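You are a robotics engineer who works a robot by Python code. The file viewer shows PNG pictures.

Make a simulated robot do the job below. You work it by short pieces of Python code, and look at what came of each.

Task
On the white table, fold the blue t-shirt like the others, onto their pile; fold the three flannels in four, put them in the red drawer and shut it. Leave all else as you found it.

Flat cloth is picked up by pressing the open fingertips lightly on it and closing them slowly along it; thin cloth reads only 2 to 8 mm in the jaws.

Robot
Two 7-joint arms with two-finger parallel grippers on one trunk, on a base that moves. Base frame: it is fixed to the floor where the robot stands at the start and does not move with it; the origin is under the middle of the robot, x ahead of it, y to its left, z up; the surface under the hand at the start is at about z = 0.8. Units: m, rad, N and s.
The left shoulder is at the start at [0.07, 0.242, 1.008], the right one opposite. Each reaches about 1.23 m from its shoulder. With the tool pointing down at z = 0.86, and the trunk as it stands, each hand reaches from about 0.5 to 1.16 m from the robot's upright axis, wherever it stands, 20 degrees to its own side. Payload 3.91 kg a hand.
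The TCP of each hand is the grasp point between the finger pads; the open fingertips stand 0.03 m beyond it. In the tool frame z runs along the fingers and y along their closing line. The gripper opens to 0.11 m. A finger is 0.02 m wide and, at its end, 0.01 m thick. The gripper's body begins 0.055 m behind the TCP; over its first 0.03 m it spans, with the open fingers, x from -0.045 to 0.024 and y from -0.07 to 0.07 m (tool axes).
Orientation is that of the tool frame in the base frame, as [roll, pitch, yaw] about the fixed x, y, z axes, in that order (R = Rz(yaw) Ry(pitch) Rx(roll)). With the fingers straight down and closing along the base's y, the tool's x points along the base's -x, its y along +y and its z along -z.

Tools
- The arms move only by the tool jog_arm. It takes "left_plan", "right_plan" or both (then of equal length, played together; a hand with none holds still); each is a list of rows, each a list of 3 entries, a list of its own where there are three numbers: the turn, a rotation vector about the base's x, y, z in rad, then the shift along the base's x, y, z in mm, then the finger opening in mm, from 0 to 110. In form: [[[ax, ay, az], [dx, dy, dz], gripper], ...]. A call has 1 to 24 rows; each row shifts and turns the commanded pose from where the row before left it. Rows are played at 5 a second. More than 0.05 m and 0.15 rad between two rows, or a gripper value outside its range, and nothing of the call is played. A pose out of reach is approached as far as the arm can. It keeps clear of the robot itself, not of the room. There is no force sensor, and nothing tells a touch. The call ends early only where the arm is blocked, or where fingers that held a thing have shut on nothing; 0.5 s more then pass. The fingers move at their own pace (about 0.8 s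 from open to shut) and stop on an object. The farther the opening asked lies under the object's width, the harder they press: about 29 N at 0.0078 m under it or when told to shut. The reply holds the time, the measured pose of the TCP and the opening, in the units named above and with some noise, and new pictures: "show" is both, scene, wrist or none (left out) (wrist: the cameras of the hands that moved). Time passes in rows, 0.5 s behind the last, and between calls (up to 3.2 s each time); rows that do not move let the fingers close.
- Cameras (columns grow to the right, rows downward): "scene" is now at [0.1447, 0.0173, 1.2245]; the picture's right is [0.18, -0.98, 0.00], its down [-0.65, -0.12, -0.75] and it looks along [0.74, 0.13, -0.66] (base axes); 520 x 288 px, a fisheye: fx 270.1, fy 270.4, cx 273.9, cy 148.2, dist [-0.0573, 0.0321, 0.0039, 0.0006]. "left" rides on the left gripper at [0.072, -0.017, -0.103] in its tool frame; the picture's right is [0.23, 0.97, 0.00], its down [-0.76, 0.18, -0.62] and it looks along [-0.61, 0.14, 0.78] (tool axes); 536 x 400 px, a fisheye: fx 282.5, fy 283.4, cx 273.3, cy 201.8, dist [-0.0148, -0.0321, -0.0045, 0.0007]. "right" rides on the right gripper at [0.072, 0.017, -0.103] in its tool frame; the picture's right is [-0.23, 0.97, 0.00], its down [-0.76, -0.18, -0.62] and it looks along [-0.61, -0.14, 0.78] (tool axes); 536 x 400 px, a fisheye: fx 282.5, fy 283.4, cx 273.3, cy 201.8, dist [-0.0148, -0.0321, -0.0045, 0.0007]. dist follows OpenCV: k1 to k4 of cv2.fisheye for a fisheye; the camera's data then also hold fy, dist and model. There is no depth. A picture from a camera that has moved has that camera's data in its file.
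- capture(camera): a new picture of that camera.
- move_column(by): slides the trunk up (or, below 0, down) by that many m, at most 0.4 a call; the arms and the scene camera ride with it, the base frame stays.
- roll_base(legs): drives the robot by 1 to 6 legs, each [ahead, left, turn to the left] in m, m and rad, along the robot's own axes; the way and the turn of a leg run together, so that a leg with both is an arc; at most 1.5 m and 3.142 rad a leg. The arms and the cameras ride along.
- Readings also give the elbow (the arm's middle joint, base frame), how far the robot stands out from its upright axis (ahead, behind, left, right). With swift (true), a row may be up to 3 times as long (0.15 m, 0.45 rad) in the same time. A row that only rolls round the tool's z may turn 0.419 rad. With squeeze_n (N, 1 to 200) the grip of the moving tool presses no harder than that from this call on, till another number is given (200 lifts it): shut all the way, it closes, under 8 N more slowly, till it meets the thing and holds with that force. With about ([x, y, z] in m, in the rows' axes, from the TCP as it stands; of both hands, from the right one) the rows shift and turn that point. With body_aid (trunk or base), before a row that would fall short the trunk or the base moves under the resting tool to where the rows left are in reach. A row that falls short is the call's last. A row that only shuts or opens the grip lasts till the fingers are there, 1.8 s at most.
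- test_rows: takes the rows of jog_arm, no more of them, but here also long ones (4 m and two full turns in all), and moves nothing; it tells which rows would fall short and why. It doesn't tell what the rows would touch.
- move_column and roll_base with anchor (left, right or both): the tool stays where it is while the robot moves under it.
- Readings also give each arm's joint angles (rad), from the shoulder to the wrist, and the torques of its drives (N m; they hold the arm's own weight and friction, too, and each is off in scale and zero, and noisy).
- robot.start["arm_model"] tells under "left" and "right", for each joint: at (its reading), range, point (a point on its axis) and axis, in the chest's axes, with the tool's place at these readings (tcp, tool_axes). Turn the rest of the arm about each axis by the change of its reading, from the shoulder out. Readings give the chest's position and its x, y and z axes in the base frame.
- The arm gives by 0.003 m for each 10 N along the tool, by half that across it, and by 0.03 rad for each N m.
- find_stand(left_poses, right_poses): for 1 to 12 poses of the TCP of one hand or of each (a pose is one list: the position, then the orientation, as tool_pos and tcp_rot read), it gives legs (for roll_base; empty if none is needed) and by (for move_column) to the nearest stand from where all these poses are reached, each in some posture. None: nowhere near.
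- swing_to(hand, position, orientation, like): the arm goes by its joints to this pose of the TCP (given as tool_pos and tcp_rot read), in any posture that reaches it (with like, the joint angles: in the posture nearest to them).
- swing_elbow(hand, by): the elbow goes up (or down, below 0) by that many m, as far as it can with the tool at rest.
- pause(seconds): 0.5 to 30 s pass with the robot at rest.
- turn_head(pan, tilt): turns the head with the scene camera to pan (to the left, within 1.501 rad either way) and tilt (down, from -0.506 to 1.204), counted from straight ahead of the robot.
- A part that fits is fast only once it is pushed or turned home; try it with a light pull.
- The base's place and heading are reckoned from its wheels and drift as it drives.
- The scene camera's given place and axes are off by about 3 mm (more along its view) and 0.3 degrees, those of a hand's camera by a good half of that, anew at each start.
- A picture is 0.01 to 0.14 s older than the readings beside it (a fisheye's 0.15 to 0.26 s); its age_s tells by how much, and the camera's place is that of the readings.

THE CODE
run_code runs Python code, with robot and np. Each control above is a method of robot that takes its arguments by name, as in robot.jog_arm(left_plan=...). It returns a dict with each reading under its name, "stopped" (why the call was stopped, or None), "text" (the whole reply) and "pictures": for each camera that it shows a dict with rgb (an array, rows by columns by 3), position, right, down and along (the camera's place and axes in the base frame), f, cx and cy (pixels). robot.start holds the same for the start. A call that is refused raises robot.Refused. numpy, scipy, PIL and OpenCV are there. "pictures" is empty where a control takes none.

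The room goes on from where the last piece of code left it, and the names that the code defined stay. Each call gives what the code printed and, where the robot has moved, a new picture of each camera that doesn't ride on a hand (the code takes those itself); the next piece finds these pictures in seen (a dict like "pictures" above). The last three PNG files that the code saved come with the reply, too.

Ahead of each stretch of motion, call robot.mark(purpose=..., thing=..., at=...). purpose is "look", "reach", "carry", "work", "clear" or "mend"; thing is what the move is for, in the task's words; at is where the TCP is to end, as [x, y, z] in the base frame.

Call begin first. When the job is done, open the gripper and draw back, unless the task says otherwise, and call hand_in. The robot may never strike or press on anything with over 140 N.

Request:
begin()

```text
The code runs in /workdir/runs/start0.
clock: 0.0
left_tool_pos: [0.7156, 0.5252, 0.9361]
left_tcp_rot: [3.14, -0.002, 3.14]
left_gripper_width: 0.11
left_joint angles: [1.845, 1.26, -1.665, 1.799, 1.684, -1.71, 0.541]
left_joint torques: [30.0, -8.67, 19.73, -0.62, 0.6, -0.27, 0.03]
left_elbow: [0.264, 0.746, 1.059]
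right_tool_pos: [0.866, -0.1919, 0.8838]
right_tcp_rot: [-3.14, 0.0, -3.142]
right_gripper_width: 0.11
right_joint angles: [1.593, 0.681, -1.464, 1.564, 1.581, -1.684, 0.885]
right_joint torques: [57.56, -0.53, 18.21, 0.69, 0.06, -0.32, -0.1]
right_elbow: [0.513, -0.554, 1.022]
trunk travel left (down, up): [-0.453, 0.487]
robot x, y, heading: [0.0007, 0.001, 0.004]
stands out: [0.92, 0.27, 0.83, 0.64]
chest position: [0.0095, 0.0021, 1.0069]
chest axes: [[1.0, -0.0001, -0.0095], [0.0001, 1.0, -0.0021], [0.0095, 0.0021, 1.0]]
head pan, tilt: [0.176, 0.712]
at 0 s; pictures: scene
```

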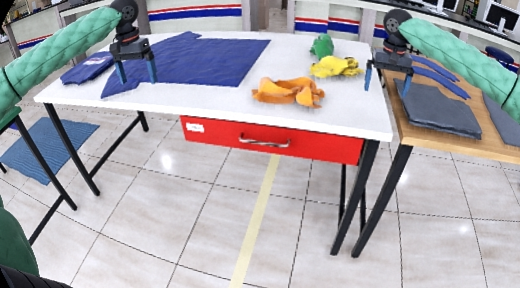

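```python
import os, json
from PIL import Image
print(os.getcwd())
print({k:v for k,v in robot.start.items() if k not in('pictures','text')})
P={}
for c in ['scene','left','right']:
    r=robot.capture(camera=c)
    p=r['pictures'][c]; P[c]=p
    print(c,{k:v for k,v in p.items() if k!='rgb'})
    im=Image.fromarray(p['rgb']); im=im.resize((im.width*3,im.height*3) if c=='scene' else (im.width*2,im.height*2),Image.LANCZOS); im.save(c+'.png')
print(r.keys())
print([a for a in dir(robot) if not a.startswith('_')])
```

```text
/workdir/runs/start0
{'stopped': None, 'clock': 0.0, 'left_tool_pos': [0.7156, 0.5252, 0.9361], 'left_tcp_rot': [3.14, -0.002, 3.14], 'left_gripper_width': 0.11, 'left_joint angles': [1.845, 1.26, -1.665, 1.799, 1.684, -1.71, 0.541], 'left_joint torques': [30.0, -8.67, 19.73, -0.62, 0.6, -0.27, 0.03], 'left_elbow': [0.264, 0.746, 1.059], 'right_tool_pos': [0.866, -0.1919, 0.8838], 'right_tcp_rot': [-3.14, 0.0, -3.142], 'right_gripper_width': 0.11, 'right_joint angles': [1.593, 0.681, -1.464, 1.564, 1.581, -1.684, 0.885], 'right_joint torques': [57.56, -0.53, 18.21, 0.69, 0.06, -0.32, -0.1], 'right_elbow': [0.513, -0.554, 1.022], 'trunk travel left (down, up)': [-0.453, 0.487], 'robot x, y, heading': [0.0007, 0.001, 0.004], 'stands out': [0.92, 0.27, 0.83, 0.64], 'chest position': [0.0095, 0.0021, 1.0069], 'chest axes': [[1.0, -0.0001, -0.0095], [0.0001, 1.0, -0.0021], [0.0095, 0.0021, 1.0]], 'head pan, tilt': [0.176, 0.712], 'arm_model': {'left': {'at': [1.84481, 1.26048, -1.66435, 1.79891, 1.68389, -1.71025, 0.54123], 'range': [[-1.15192, 2.96706], [-0.40143, 2.56563], [-2.56563, 2.56563], [0.03491, 2.51327], [-2.86234, 2.86234], [-2.00713, 2.00713], [-3.00197, 3.00197]], 'point': [[0.0605, 0.1538, 0.0016], [0.0605, 0.2404, 0.0018], [0.108, 0.3949, 0.016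], [0.2537, 0.744, 0.0556], [0.4073, 0.6941, 0.0842], [0.6944, 0.5204, 0.1354], [0.6954, 0.5207, 0.0804]], 'axis': [[0.0, -1.0, -0.0021], [-0.2797, -0.002, 0.9601], [-0.2931, -0.9521, -0.0874], [0.1931, 0.0305, -0.9807], [-0.8458, 0.5117, -0.1506], [-0.5159, -0.8566, -0.0132], [-0.0169, -0.0052, 0.9998]], 'slides': [False, False, False, False, False, False, False], 'tcp': [0.6976, 0.5214, -0.0546], 'tool_axes': [[-0.9999, 0.001, -0.0169], [0.0009, 1.0, 0.0052], [0.0169, 0.0052, -0.9998]]}, 'right': {'at': [1.59349, 0.67998, -1.46485, 1.56312, 1.58144, -1.68494, 0.88418], 'range': [[-1.15192, 2.96706], [-0.40143, 2.56563], [-2.56563, 2.56563], [0.03491, 2.51327], [-2.86234, 2.86234], [-2.00713, 2.00713], [-3.00197, 3.00197]], 'point': [[0.0605, -0.158, 0.001], [0.0605, -0.2446, 0.0008], [0.1865, -0.3466, 0.0047], [0.5038, -0.556, 0.0184], [0.6327, -0.4568, 0.0396], [0.8457, -0.1961, 0.0829], [0.8467, -0.1959, 0.028]], 'axis': [[0.0, -1.0, -0.0021], [0.0322, 0.0021, -0.9995], [0.7772, -0.6288, 0.0237], [-0.0985, -0.0843, 0.9916], [0.6274, 0.7682, 0.1276], [0.7734, -0.6338, 0.0122], [0.0182, 0.003, -0.9998]], 'slides': [False, False, False, False, False, False, False], 'tcp': [0.8492, -0.1955, -0.107], 'tool_axes': [[-0.9998, -0.0002, -0.0182], [-0.0003, 1.0, 0.003], [0.0182, 0.003, -0.9998]]}}}
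scene {'position': array([0.1447, 0.0173, 1.2245]), 'right': array([ 1.755e-01, -9.845e-01,  4.000e-04]), 'down': array([-0.6508, -0.1163, -0.7503]), 'along': array([ 0.7387,  0.1315, -0.6611]), 'f': 270.1, 'cx': 273.9, 'cy': 148.2, 'fy': 270.4, 'dist': array([-0.0573,  0.0321,  0.0039,  0.0006]), 'model': 'fisheye', 'age_s': 0.204}
left {'position': array([0.6435, 0.5076, 1.0393]), 'right': array([-0.2254,  0.9743,  0.0015]), 'down': array([0.7638, 0.1757, 0.621 ]), 'along': array([ 0.6048,  0.1411, -0.7838]), 'f': 282.5, 'cx': 273.3, 'cy': 201.8, 'fy': 283.4, 'dist': array([-0.0148, -0.0321, -0.0045,  0.0007]), 'model': 'fisheye', 'age_s': 0.249}
right {'position': array([ 0.7945, -0.1752,  0.9866]), 'right': array([ 0.2279,  0.9737, -0.0017]), 'down': array([ 0.7624, -0.1773,  0.6223]), 'along': array([ 0.6056, -0.1431, -0.7828]), 'f': 282.5, 'cx': 273.3, 'cy': 201.8, 'fy': 283.4, 'dist': array([-0.0148, -0.0321, -0.0045,  0.0007]), 'model': 'fisheye', 'age_s': 0.187}
dict_keys(['stopped', 'text', 'taken', 'pictures'])
['Refused', 'start']
at 0 s; pictures: scene.png, left.png, right.png
```

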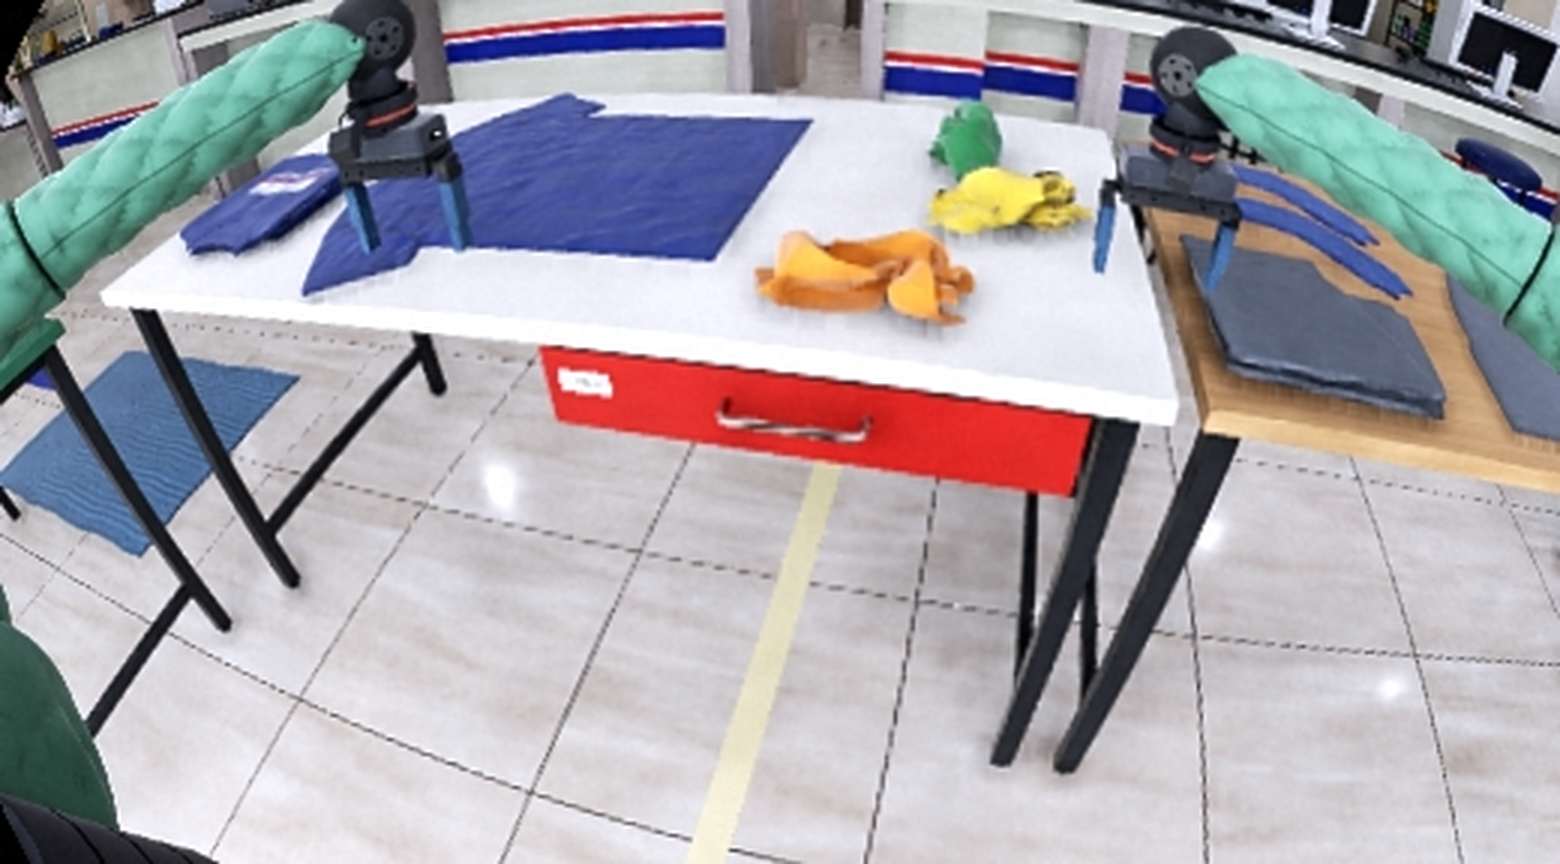

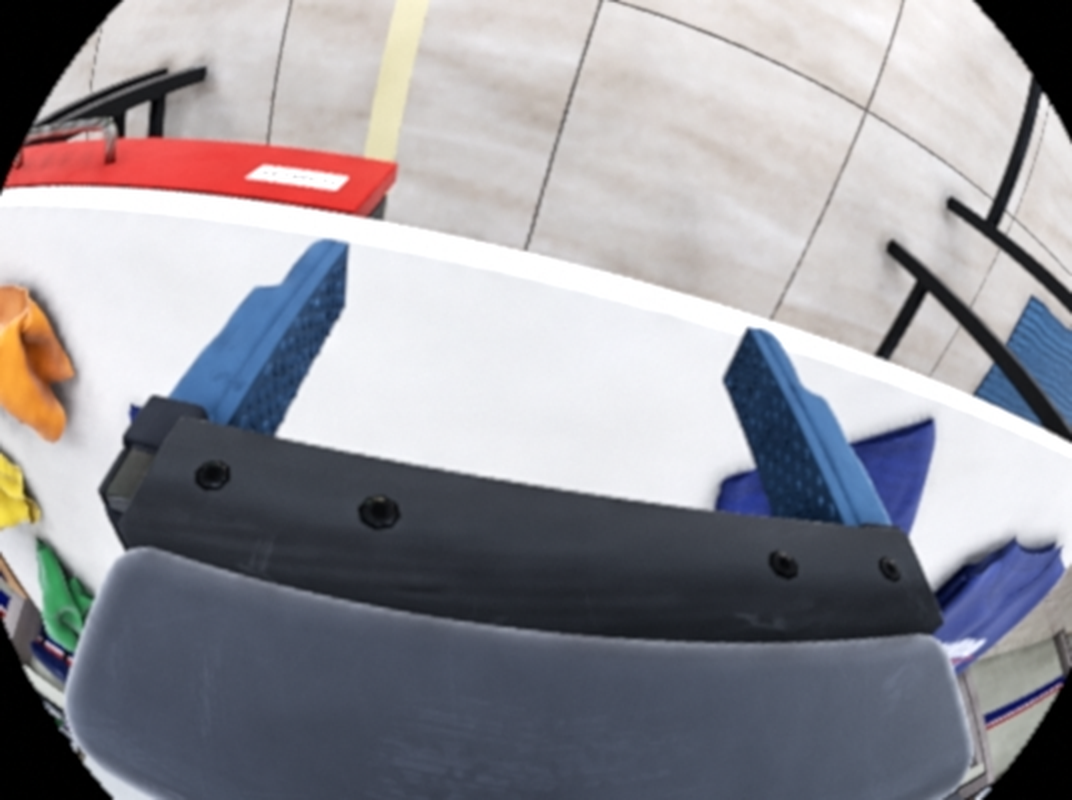

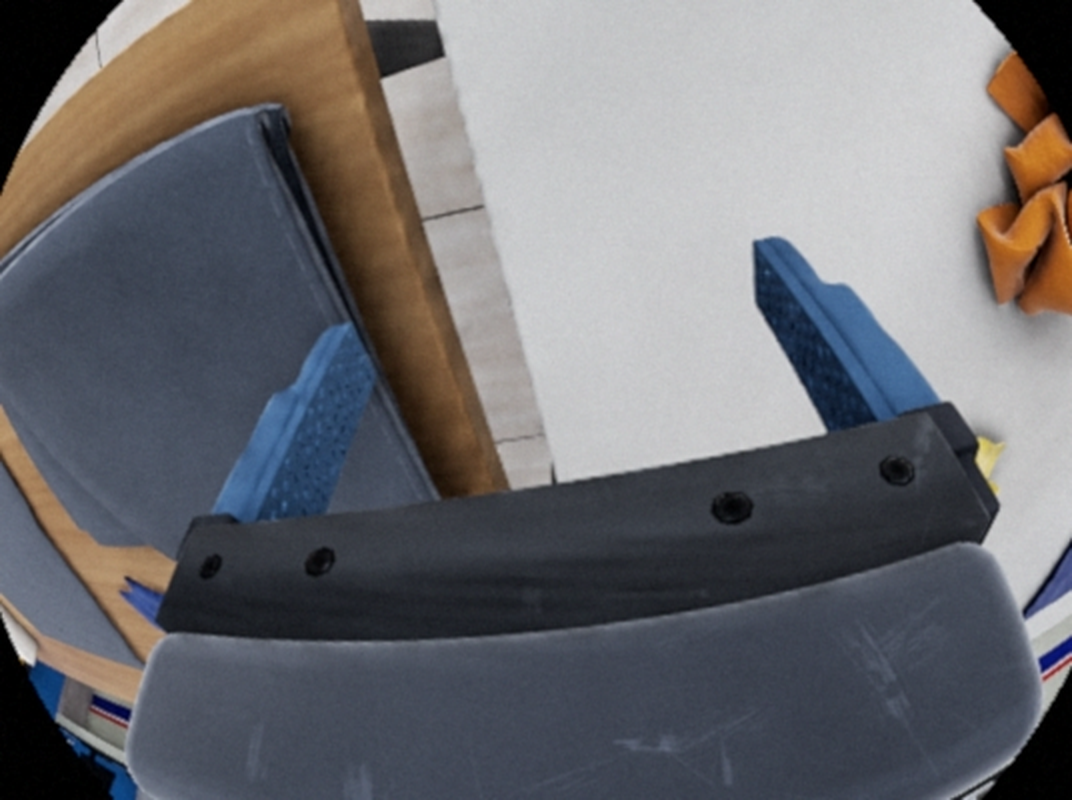

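```python
import cv2
from scipy.spatial.transform import Rotation as Rot
from PIL import ImageDraw
def proj(p,X):
    X=np.asarray(X,float); d=X-p['position']
    x=d@p['right']; y=d@p['down']; z=d@p['along']
    r=np.hypot(x,y); th=np.arctan2(r,z); k=p['dist']
    td=th*(1+k[0]*th**2+k[1]*th**4+k[2]*th**6+k[3]*th**8)
    s=td/np.maximum(r,1e-9)
    return np.stack([p['cx']+p['f']*x*s,p['cy']+p['fy']*y*s],-1)
def ray(p,u,v):
    x=(u-p['cx'])/p['f']; y=(v-p['cy'])/p['fy']; td=np.hypot(x,y); k=p['dist']; th=td
    for i in range(30):
        f=th*(1+k[0]*th**2+k[1]*th**4+k[2]*th**6+k[3]*th**8)-td
        df=1+3*k[0]*th**2+5*k[1]*th**4+7*k[2]*th**6+9*k[3]*th**8
        th-=f/df
    s=np.sin(th)/max(td,1e-9)
    d=x*s*p['right']+y*s*p['down']+np.cos(th)*p['along']
    return d/np.linalg.norm(d)
def hit(p,u,v,z=0.8):
    d=ray(p,u,v); t=(z-p['position'][2])/d[2]; return p['position']+t*d
def tri(obs):
    A=np.zeros((3,3));b=np.zeros(3)
    for p,u,v in obs:
        d=ray(p,u,v);M=np.eye(3)-np.outer(d,d);A+=M;b+=M@p['position']
    X=np.linalg.solve(A,b)
    return X,[np.round(proj(p,X)-[u,v],1) for p,u,v in obs]
def ortho(p,x0,x1,y0,y1,z=0.8,res=0.00125,name=None,grid=0.1,marks=None):
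    xs=np.arange(x1,x0,-res); ys=np.arange(y1,y0,-res)
    X=np.stack(np.broadcast_arrays(xs[:,None],ys[None,:],z),-1)
    uv=proj(p,X).astype(np.float32)
    im=cv2.remap(p['rgb'],uv[...,0],uv[...,1],cv2.INTER_CUBIC)
    I=Image.fromarray(im); D=ImageDraw.Draw(I,'RGBA')
    if grid:
        for x in np.arange(np.ceil(x0/grid)*grid,x1,grid):
            r=(x1-x)/res; D.line([(0,r),(I.width,r)],fill=(255,0,255,70)); D.text((2,r),'%.2f'%x,fill=(255,0,0,255))
        for y in np.arange(np.ceil(y0/grid)*grid,y1,grid):
            c=(y1-y)/res; D.line([(c,0),(c,I.height)],fill=(255,0,255,70)); D.text((c+2,2),'%.2f'%y,fill=(255,0,0,255))
    if marks is not None:
        for m in marks:
            c=(y1-m[1])/res; r=(x1-m[0])/res; D.ellipse([c-4,r-4,c+4,r+4],outline=(0,255,0,255),width=2)
    if name: I.save(name)
    return I
def crop(p,u0,v0,u1,v1,s,name):
    I=Image.fromarray(p['rgb']).crop((u0,v0,u1,v1)).resize(((u1-u0)*s,(v1-v0)*s),Image.BICUBIC); I.save(name); return I
ortho(P['scene'],0.5,1.7,-0.5,1.5,name='o.png',res=0.0014)
S=P['scene']
for n,(u,v) in dict(fl=(105,291),fr=(1177,400),br=(1105,130),hemN=(715,259),hemF=(812,120),sl1=(303,293),sl2=(410,263),pit=(421,246),fs1=(568,94),fs2=(606,105),fpit=(590,114)).items():
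    print(n,hit(S,u/3-1/3,v/3-1/3).round(3))
```

```text
fl [0.796 1.378 0.8  ]
fr [ 0.739 -0.209  0.8  ]
br [ 1.531 -0.24   0.8  ]
hemN [0.907 0.275 0.8  ]
hemF [1.414 0.261 0.8  ]
sl1 [0.795 0.818 0.8  ]
sl2 [0.872 0.68  0.8  ]
pit [0.918 0.694 0.8  ]
fs1 [1.577 0.791 0.8  ]
fs2 [1.49  0.666 0.8  ]
fpit [1.437 0.675 0.8  ]
at 0 s; pictures: o.png
```

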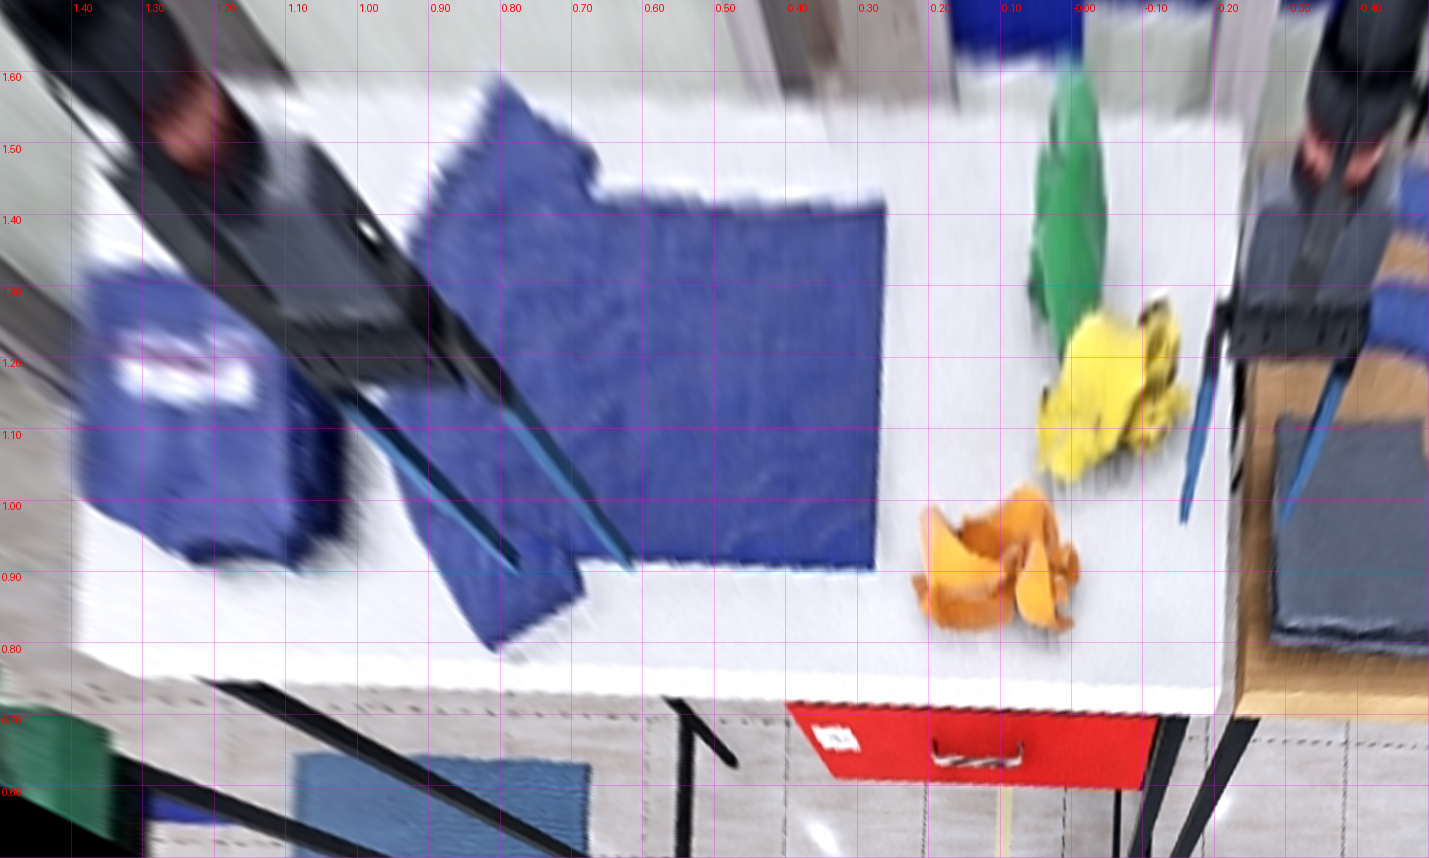

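```python
for n,(u,v) in dict(legFL=(291,585),legBL=(437,392),legFR=(1000,765),green=(225,628),g2=(15,517)).items():
    print(n,hit(S,u/3-1/3,v/3-1/3,0).round(3))
robot.mark(purpose='look',thing='blue t-shirt and the pile',at=[0.716,0.525,1.236])
r=robot.move_column(by=0.3); print(r['text'])
r=robot.turn_head(pan=0.8,tilt=0.75); print(r['text'])
S1=r['pictures']['scene']
crop(S1,0,0,520,288,3,'s.png')
ortho(S1,0.5,1.7,-0.3,1.6,name='o.png',res=0.0014)
```

```text
legFL [0.835 1.357 0.   ]
legBL [1.545 1.34  0.   ]
legFR [ 0.771 -0.173  0.   ]
green [0.671 1.469 0.   ]
g2 [0.718 2.746 0.   ]
clock: 4.2
left_tool_pos: [0.7167, 0.5251, 1.2356]
left_tcp_rot: [-3.141, -0.003, 3.14]
left_gripper_width: 0.11
left_joint angles: [1.845, 1.264, -1.663, 1.805, 1.686, -1.71, 0.545]
left_joint torques: [29.82, -8.26, 19.83, -0.82, 0.69, -0.26, 0.13]
left_elbow: [0.263, 0.747, 1.358]
right_tool_pos: [0.8666, -0.1917, 1.1829]
right_tcp_rot: [-3.14, -0.002, -3.142]
right_gripper_width: 0.11
right_joint angles: [1.593, 0.684, -1.466, 1.571, 1.583, -1.684, 0.888]
right_joint torques: [57.34, 1.24, 18.14, 2.73, 0.15, -0.44, -0.03]
right_elbow: [0.512, -0.555, 1.322]
trunk travel left (down, up): [-0.753, 0.187]
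robot x, y, heading: [0.0007, 0.001, 0.004]
stands out: [0.93, 0.27, 0.83, 0.64]
chest position: [0.0128, 0.0027, 1.3067]
chest axes: [[1.0, -0.0001, -0.0098], [0.0001, 1.0, -0.0021], [0.0098, 0.0021, 0.9999]]
head pan, tilt: [0.176, 0.712]
clock: 5.6
left_tool_pos: [0.7159, 0.5255, 1.2358]
left_tcp_rot: [-3.141, -0.003, 3.14]
left_gripper_width: 0.11
left_joint angles: [1.845, 1.264, -1.663, 1.805, 1.686, -1.712, 0.543]
left_joint torques: [29.87, -8.23, 19.28, -0.54, 0.66, -0.27, 0.0]
left_elbow: [0.262, 0.747, 1.3581]
right_tool_pos: [0.8663, -0.1919, 1.1834]
right_tcp_rot: [-3.14, -0.002, -3.142]
right_gripper_width: 0.11
right_joint angles: [1.593, 0.684, -1.466, 1.571, 1.583, -1.686, 0.888]
right_joint torques: [57.11, -0.98, 18.56, 2.65, 0.17, -0.3, -0.09]
right_elbow: [0.512, -0.556, 1.322]
trunk travel left (down, up): [-0.753, 0.187]
robot x, y, heading: [0.0007, 0.001, 0.004]
stands out: [0.93, 0.27, 0.83, 0.64]
chest position: [0.0125, 0.0027, 1.3067]
chest axes: [[1.0, -0.0002, -0.0096], [0.0001, 1.0, -0.0021], [0.0096, 0.0021, 1.0]]
head pan, tilt: [0.798, 0.75]
at 6 s; pictures: scene, s.png, o.png
```

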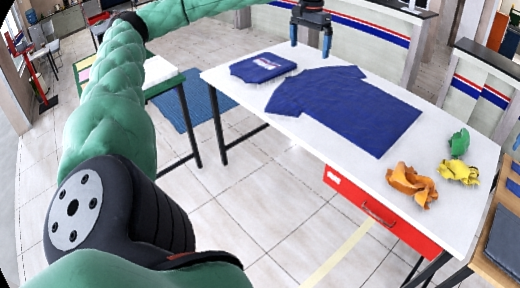

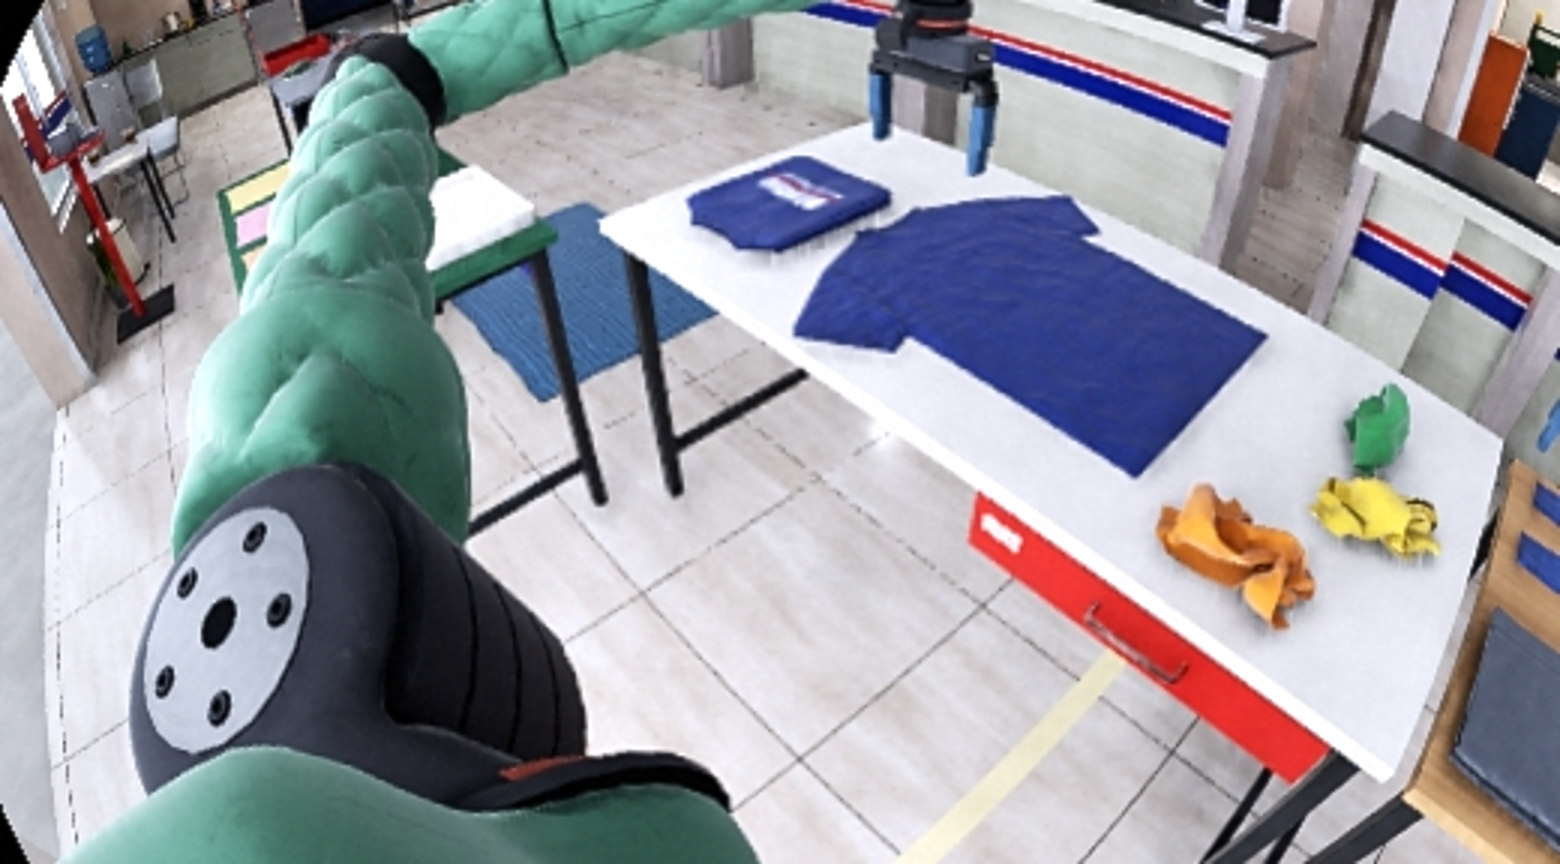

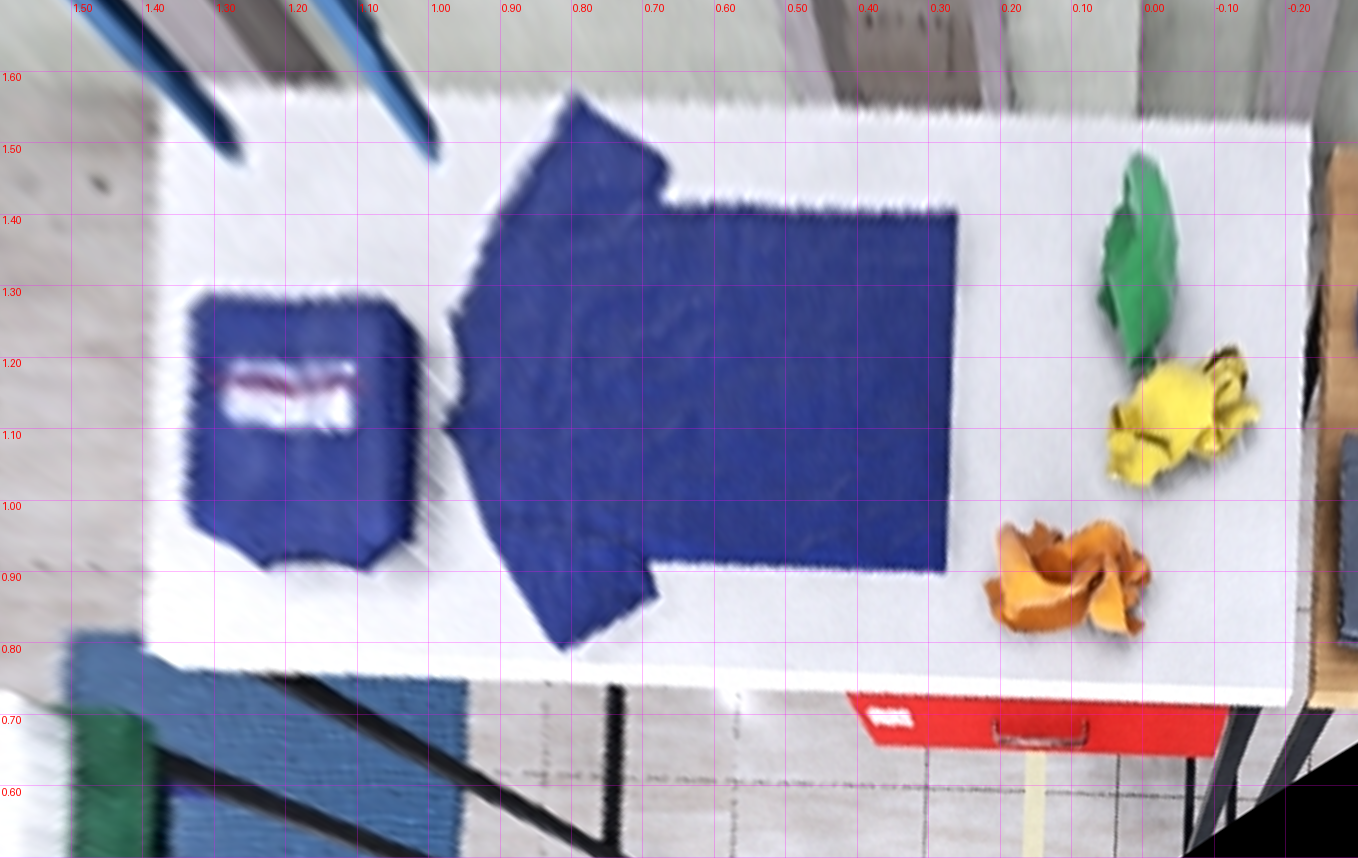

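```python
import time
D=[np.pi,0,np.pi]
try:
    r=robot.find_stand(left_poses=[[1.51,0.73,0.83]+D,[1.1,0.73,0.83]+D,[0.84,0.75,0.83]+D,[1.2,0.75,0.83]+D],right_poses=[[1.39,0.28,0.83]+D,[1.2,0.28,0.83]+D,[0.92,0.29,0.83]+D,[1.1,0.29,0.83]+D])
    print(r)
except Exception as e: print(e)
r=robot.capture(camera='left'); pl=r['pictures']['left']; crop(pl,0,0,536,400,2,'l.png')
r=robot.capture(camera='right'); pr=r['pictures']['right']; crop(pr,0,0,536,400,2,'r.png')
PL1,PR1=pl,pr
crop(S1,215,40,310,95,12,'s.png')
```

```text
{'stopped': None, 'text': 'legs: [[0.675, 0.225, 0.0]]\nby: 0.0', 'legs': [[0.675, 0.225, 0.0]], 'by': 0.0, 'pictures': {}}
at 6 s; pictures: scene, l.png, r.png, s.png
```

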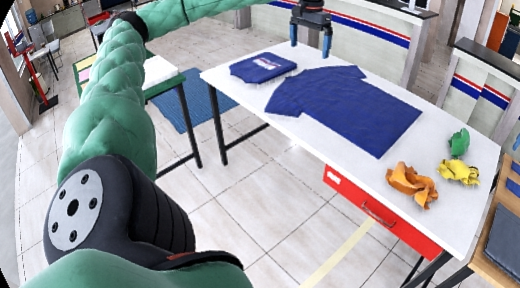

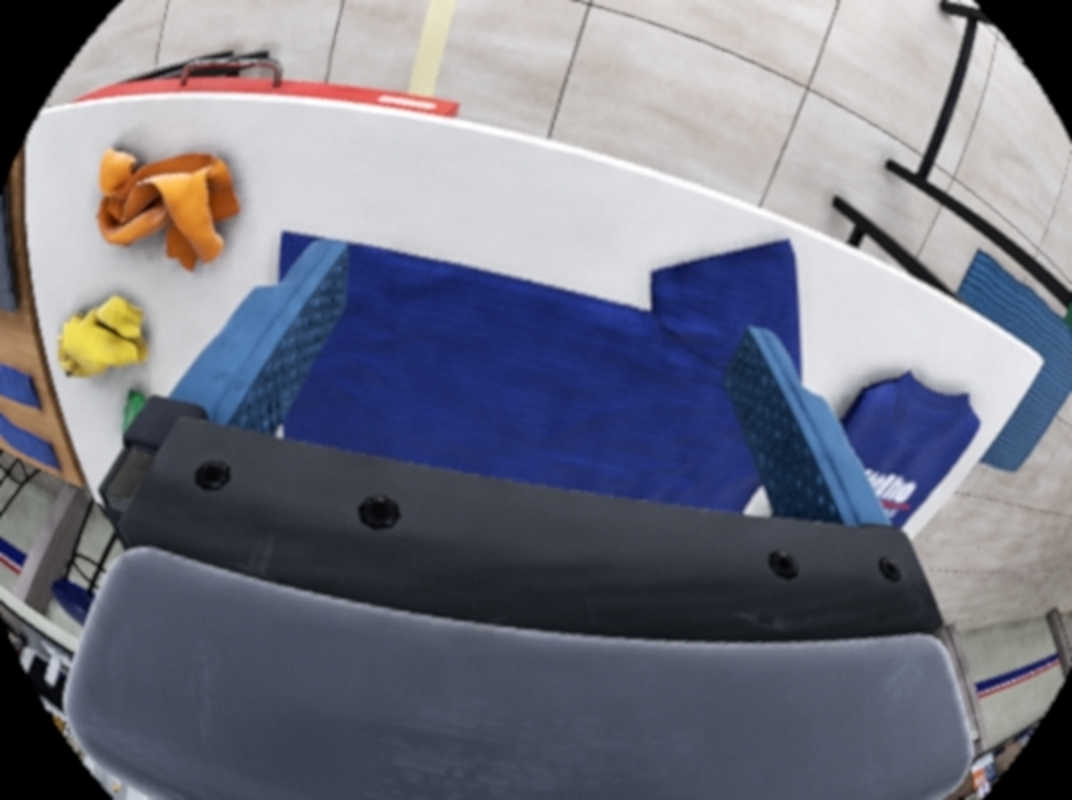

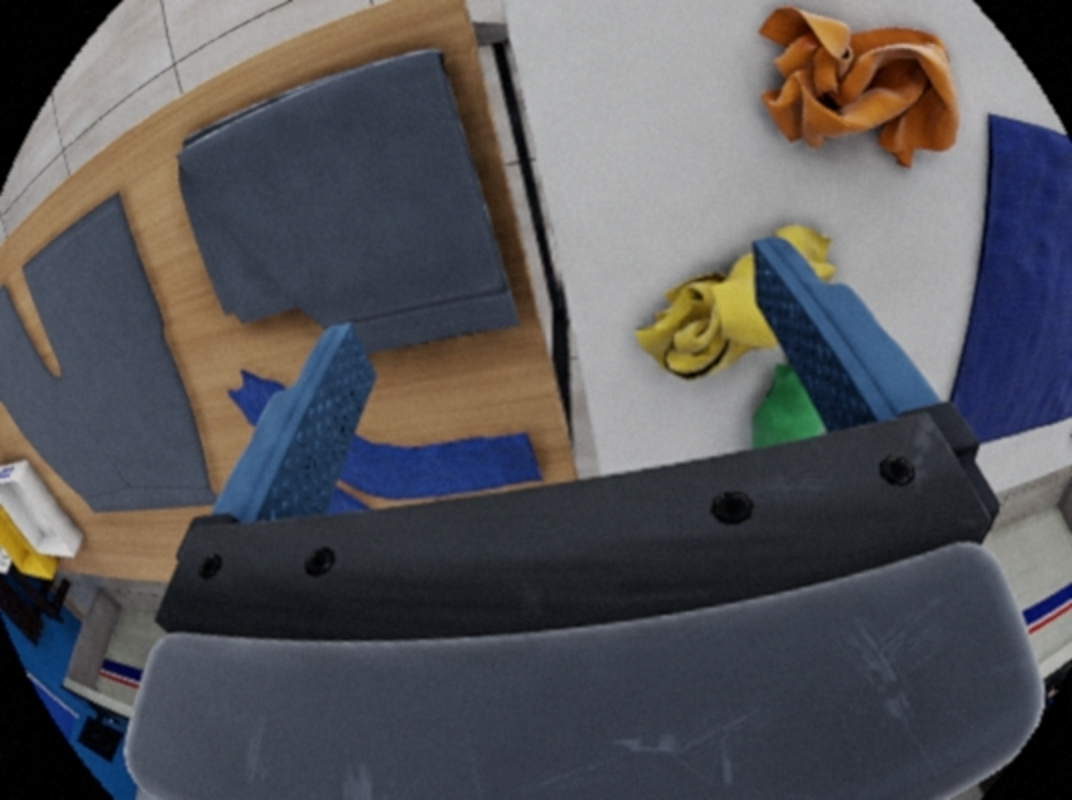

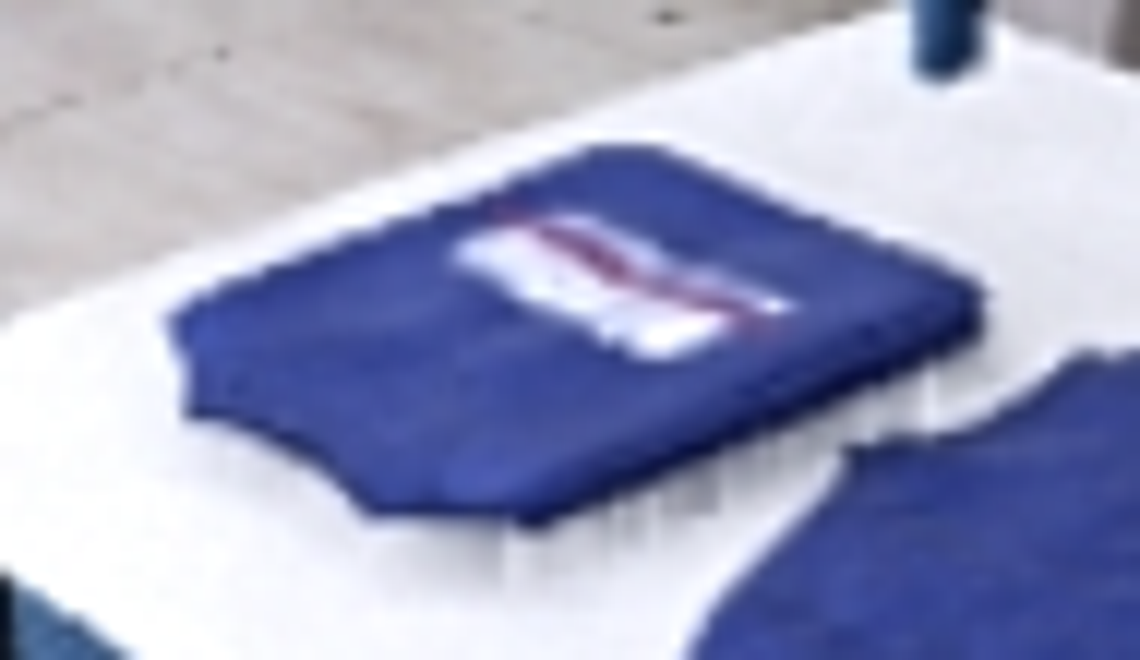

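```python
from scipy.optimize import least_squares
AM=robot.start['arm_model']
def fk_chest(h,q,full=False):
    m=AM[h]; R=np.eye(3); t=np.zeros(3); pts=[]
    for i in range(7):
        a=np.array(m['axis'][i]); a/=np.linalg.norm(a); p=np.array(m['point'][i])
        pts.append(R@p+t)
        Ri=Rot.from_rotvec(a*(q[i]-m['at'][i])).as_matrix()
        t=R@(p-Ri@p)+t; R=R@Ri
    T=R@np.array(m['tcp'])+t; A=R@np.array(m['tool_axes']).T
    return (T,A,pts) if full else (T,A)
def RPY(r): return Rot.from_euler('xyz',r).as_matrix()
st=robot.start
for h in ['left','right']:
    T,A=fk_chest(h,st[h+'_joint angles']); C=np.array(st['chest axes']).T
    print(C@T+st['chest position'],st[h+'_tool_pos']); print((C@A).round(3))
def ik(h,pos,R,cp,C=np.eye(3),q0=None,margin=0.05):
    m=AM[h]; rg=np.array(m['range']); lo=rg[:,0]+margin; hi=rg[:,1]-margin
    q0=np.clip(np.array(m['at'] if q0 is None else q0),lo+1e-3,hi-1e-3)
    pc=C.T@(np.array(pos)-cp); Rc=C.T@R
    def f(q):
        T,A=fk_chest(h,q)
        return np.r_[(T-pc)*10,Rot.from_matrix(A@Rc.T).as_rotvec()*2,(q-q0)*0.01]
    s=least_squares(f,q0,bounds=(lo,hi)); e=f(s.x)
    return s.x,np.linalg.norm(e[:3])/10,np.linalg.norm(e[3:6])/2
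R0=np.diag([-1.,1,-1])
def TR(yaw=0,tilt=0,side=0):
    # yaw about z; tilt>0: fingertips point toward the hand's ahead (away from camera side); side>0: tips toward hand's left
    return Rot.from_euler('z',yaw).as_matrix()@Rot.from_euler('y',-tilt).as_matrix()@Rot.from_euler('x',side).as_matrix()@R0
print(TR(0,0.3)[:,2],TR(0,0,0.3)[:,2])
for bx in [0.42,0.48]:
  for zc in [1.31,1.2]:
    cp=np.array([bx+0.0125,0.55,zc]); print(bx,zc)
    for h,p in [('left',[1.51,0.73,0.83]),('left',[0.83,0.75,0.83]),('right',[1.39,0.28,0.83]),('right',[0.92,0.29,0.83])]:
        out=[]
        for yaw in [0,np.pi/2,-np.pi/2]:
            q,e,er=ik(h,p,TR(yaw),cp); out.append((round(e,3),round(er,2),round(q[3],2)))
        print(h,p,out)
```

```text
[0.70673094 0.52299642 0.94439017] [0.7156, 0.5252, 0.9361]
[[-1.     0.002  0.007]
 [ 0.002  1.     0.003]
 [-0.007  0.003 -1.   ]]
[ 0.85759009 -0.19404618  0.89231032] [0.866, -0.1919, 0.8838]
[[-1.     0.001  0.01 ]
 [ 0.001  1.     0.002]
 [-0.01   0.002 -1.   ]]
[ 0.29552021  0.         -0.95533649] [ 0.          0.29552021 -0.95533649]
0.42 1.31
left [1.51, 0.73, 0.83] [(np.float64(0.009), np.float64(0.04), np.float64(0.14)), (np.float64(0.009), np.float64(0.04), np.float64(0.14)), (np.float64(0.009), np.float64(0.04), np.float64(0.14))]
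left [0.83, 0.75, 0.83] [(np.float64(0.0), np.float64(0.0), np.float64(2.4)), (np.float64(0.0), np.float64(0.0), np.float64(2.4)), (np.float64(0.0), np.float64(0.0), np.float64(2.4))]
right [1.39, 0.28, 0.83] [(np.float64(0.0), np.float64(0.0), np.float64(1.02)), (np.float64(0.0), np.float64(0.0), np.float64(1.02)), (np.float64(0.0), np.float64(0.0), np.float64(1.02))]
right [0.92, 0.29, 0.83] [(np.float64(0.0), np.float64(0.0), np.float64(2.25)), (np.float64(0.0), np.float64(0.0), np.float64(2.25)), (np.float64(0.0), np.float64(0.0), np.float64(2.25))]
0.42 1.2
left [1.51, 0.73, 0.83] [(np.float64(0.0), np.float64(0.0), np.float64(0.39)), (np.float64(0.0), np.float64(0.0), np.float64(0.39)), (np.float64(0.0), np.float64(0.0), np.float64(0.39))]
left [0.83, 0.75, 0.83] [(np.float64(0.019), np.float64(0.08), np.float64(2.46)), (np.float64(0.019), np.float64(0.08), np.float64(2.46)), (np.float64(0.019), np.float64(0.08), np.float64(2.46))]
right [1.39, 0.28, 0.83] [(np.float64(0.0), np.float64(0.0), np.float64(1.14)), (np.float64(0.0), np.float64(0.0), np.float64(1.14)), (np.float64(0.0), np.float64(0.0), np.float64(1.14))]
right [0.92, 0.29, 0.83] [(np.float64(0.0), np.float64(0.0), np.float64(2.37)), (np.float64(0.0), np.float64(0.0), np.float64(2.36)), (np.float64(0.0), np.float64(0.0), np.float64(2.36))]
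0.48 1.31
left [1.51, 0.73, 0.83] [(np.float64(0.0), np.float64(0.0), np.float64(0.7)), (np.float64(0.0), np.float64(0.0), np.float64(0.7)), (np.float64(0.0), np.float64(0.0), np.float64(0.7))]
left [0.83, 0.75, 0.83] [(np.float64(0.009), np.float64(0.03), np.float64(2.46)), (np.float64(0.009), np.float64(0.03), np.float64(2.46)), (np.float64(0.009), np.float64(0.03), np.float64(2.46))]
right [1.39, 0.28, 0.83] [(np.float64(0.0), np.float64(0.0), np.float64(1.25)), (np.float64(0.0), np.float64(0.0), np.float64(1.25)), (np.float64(0.0), np.float64(0.0), np.float64(1.25))]
right [0.92, 0.29, 0.83] [(np.float64(0.0), np.float64(0.0), np.float64(2.36)), (np.float64(0.0), np.float64(0.0), np.float64(2.36)), (np.float64(0.0), np.float64(0.0), np.float64(2.36))]
0.48 1.2
left [1.51, 0.73, 0.83] [(np.float64(0.0), np.float64(0.0), np.float64(0.86)), (np.float64(0.0), np.float64(0.0), np.float64(0.86)), (np.float64(0.0), np.float64(0.0), np.float64(0.86))]
left [0.83, 0.75, 0.83] [(np.float64(0.047), np.float64(0.21), np.float64(2.46)), (np.float64(0.047), np.float64(0.21), np.float64(2.46)), (np.float64(0.047), np.float64(0.21), np.float64(2.46))]
right [1.39, 0.28, 0.83] [(np.float64(0.0), np.float64(0.0), np.float64(1.36)), (np.float64(0.0), np.float64(0.0), np.float64(1.36)), (np.float64(0.0), np.float64(0.0), np.float64(1.36))]
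right [0.92, 0.29, 0.83] [(np.float64(0.005), np.float64(0.02), np.float64(2.46)), (np.float64(0.005), np.float64(0.02), np.float64(2.46)), (np.float64(0.005), np.float64(0.02), np.float64(2.46))]
at 6 s; pictures: none, as the robot has not moved
```

```python
t0=time.time()
robot.mark(purpose='reach',thing='blue t-shirt',at=[1.17,1.06,1.236])
r=robot.turn_head(pan=0.1,tilt=0.9)
r=robot.roll_base(legs=[[0.44,0.56,0.0]]); print(r['text'])
S2=r['pictures']['scene']; LAST=r
crop(S2,0,0,520,288,3,'s.png')
ortho(S2,0.6,1.7,-0.3,1.6,name='o.png',res=0.0014)
print(time.time()-t0)
```

```text
clock: 12.5
left_tool_pos: [1.1661, 1.0823, 1.237]
left_tcp_rot: [3.14, -0.002, 3.131]
left_gripper_width: 0.11
left_joint angles: [1.845, 1.265, -1.663, 1.806, 1.686, -1.712, 0.545]
left_joint torques: [28.35, -7.68, 18.8, -0.85, 0.51, -0.24, 0.05]
left_elbow: [0.715, 1.309, 1.358]
right_tool_pos: [1.3094, 0.3634, 1.1839]
right_tcp_rot: [-3.14, -0.002, 3.131]
right_gripper_width: 0.11
right_joint angles: [1.595, 0.684, -1.466, 1.573, 1.583, -1.686, 0.888]
right_joint torques: [56.09, -1.96, 18.14, 1.14, -0.03, -0.25, -0.19]
right_elbow: [0.952, 0.004, 1.322]
trunk travel left (down, up): [-0.753, 0.187]
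robot x, y, heading: [0.4469, 0.5645, -0.006]
stands out: [0.92, 0.27, 0.83, 0.64]
chest position: [0.4579, 0.5667, 1.3068]
chest axes: [[0.9999, -0.0099, -0.0093], [0.0099, 0.9999, -0.0014], [0.0093, 0.0013, 1.0]]
head pan, tilt: [0.099, 0.899]
7.186308145523071
at 13 s; pictures: scene, s.png, o.png
```

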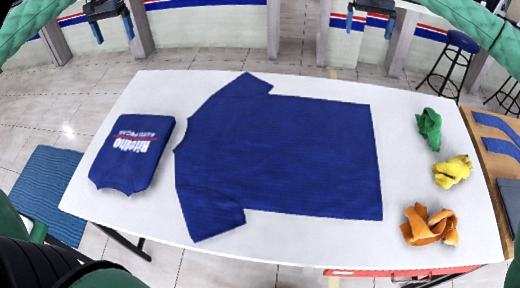

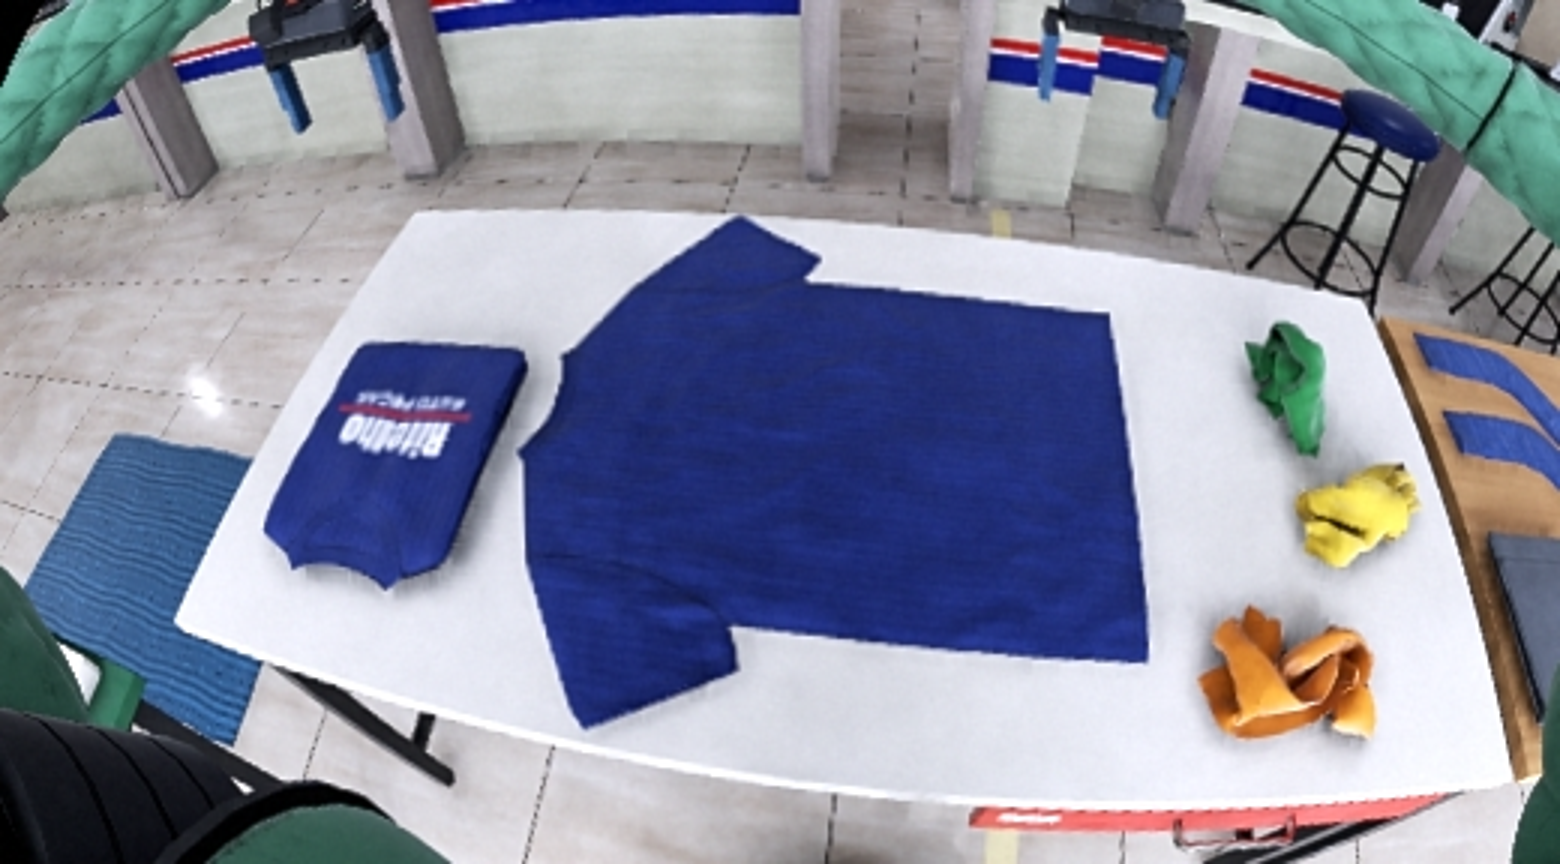

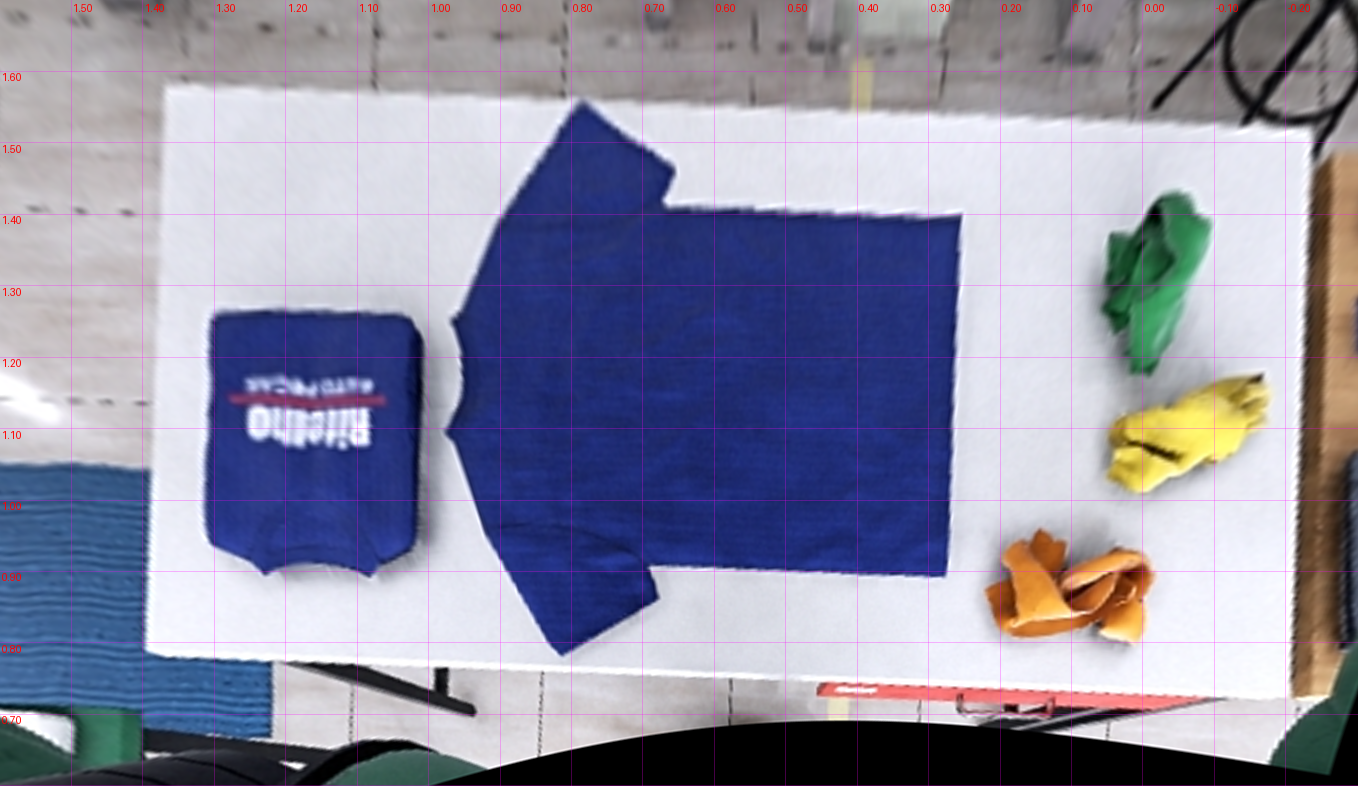

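```python
def cap(c): return robot.capture(camera=c)['pictures'][c]
def capavg(c,n=4):
    ps=[cap(c) for i in range(n)]; p=dict(ps[-1])
    p['rgb']=np.mean([q['rgb'].astype(float) for q in ps],0).round().astype(np.uint8)
    for k in ['position','right','down','along']: p[k]=np.mean([q[k] for q in ps],0)
    return p
PL2=capavg('left');PR2=capavg('right');S2=capavg('scene')
crop(PL2,0,0,536,400,2,'l.png');crop(PR2,0,0,536,400,2,'r.png')
ortho(PL2,0.75,1.4,0.7,1.45,name='o.png',res=0.0007)
```

```text
at 13 s; pictures: l.png, r.png, o.png
```

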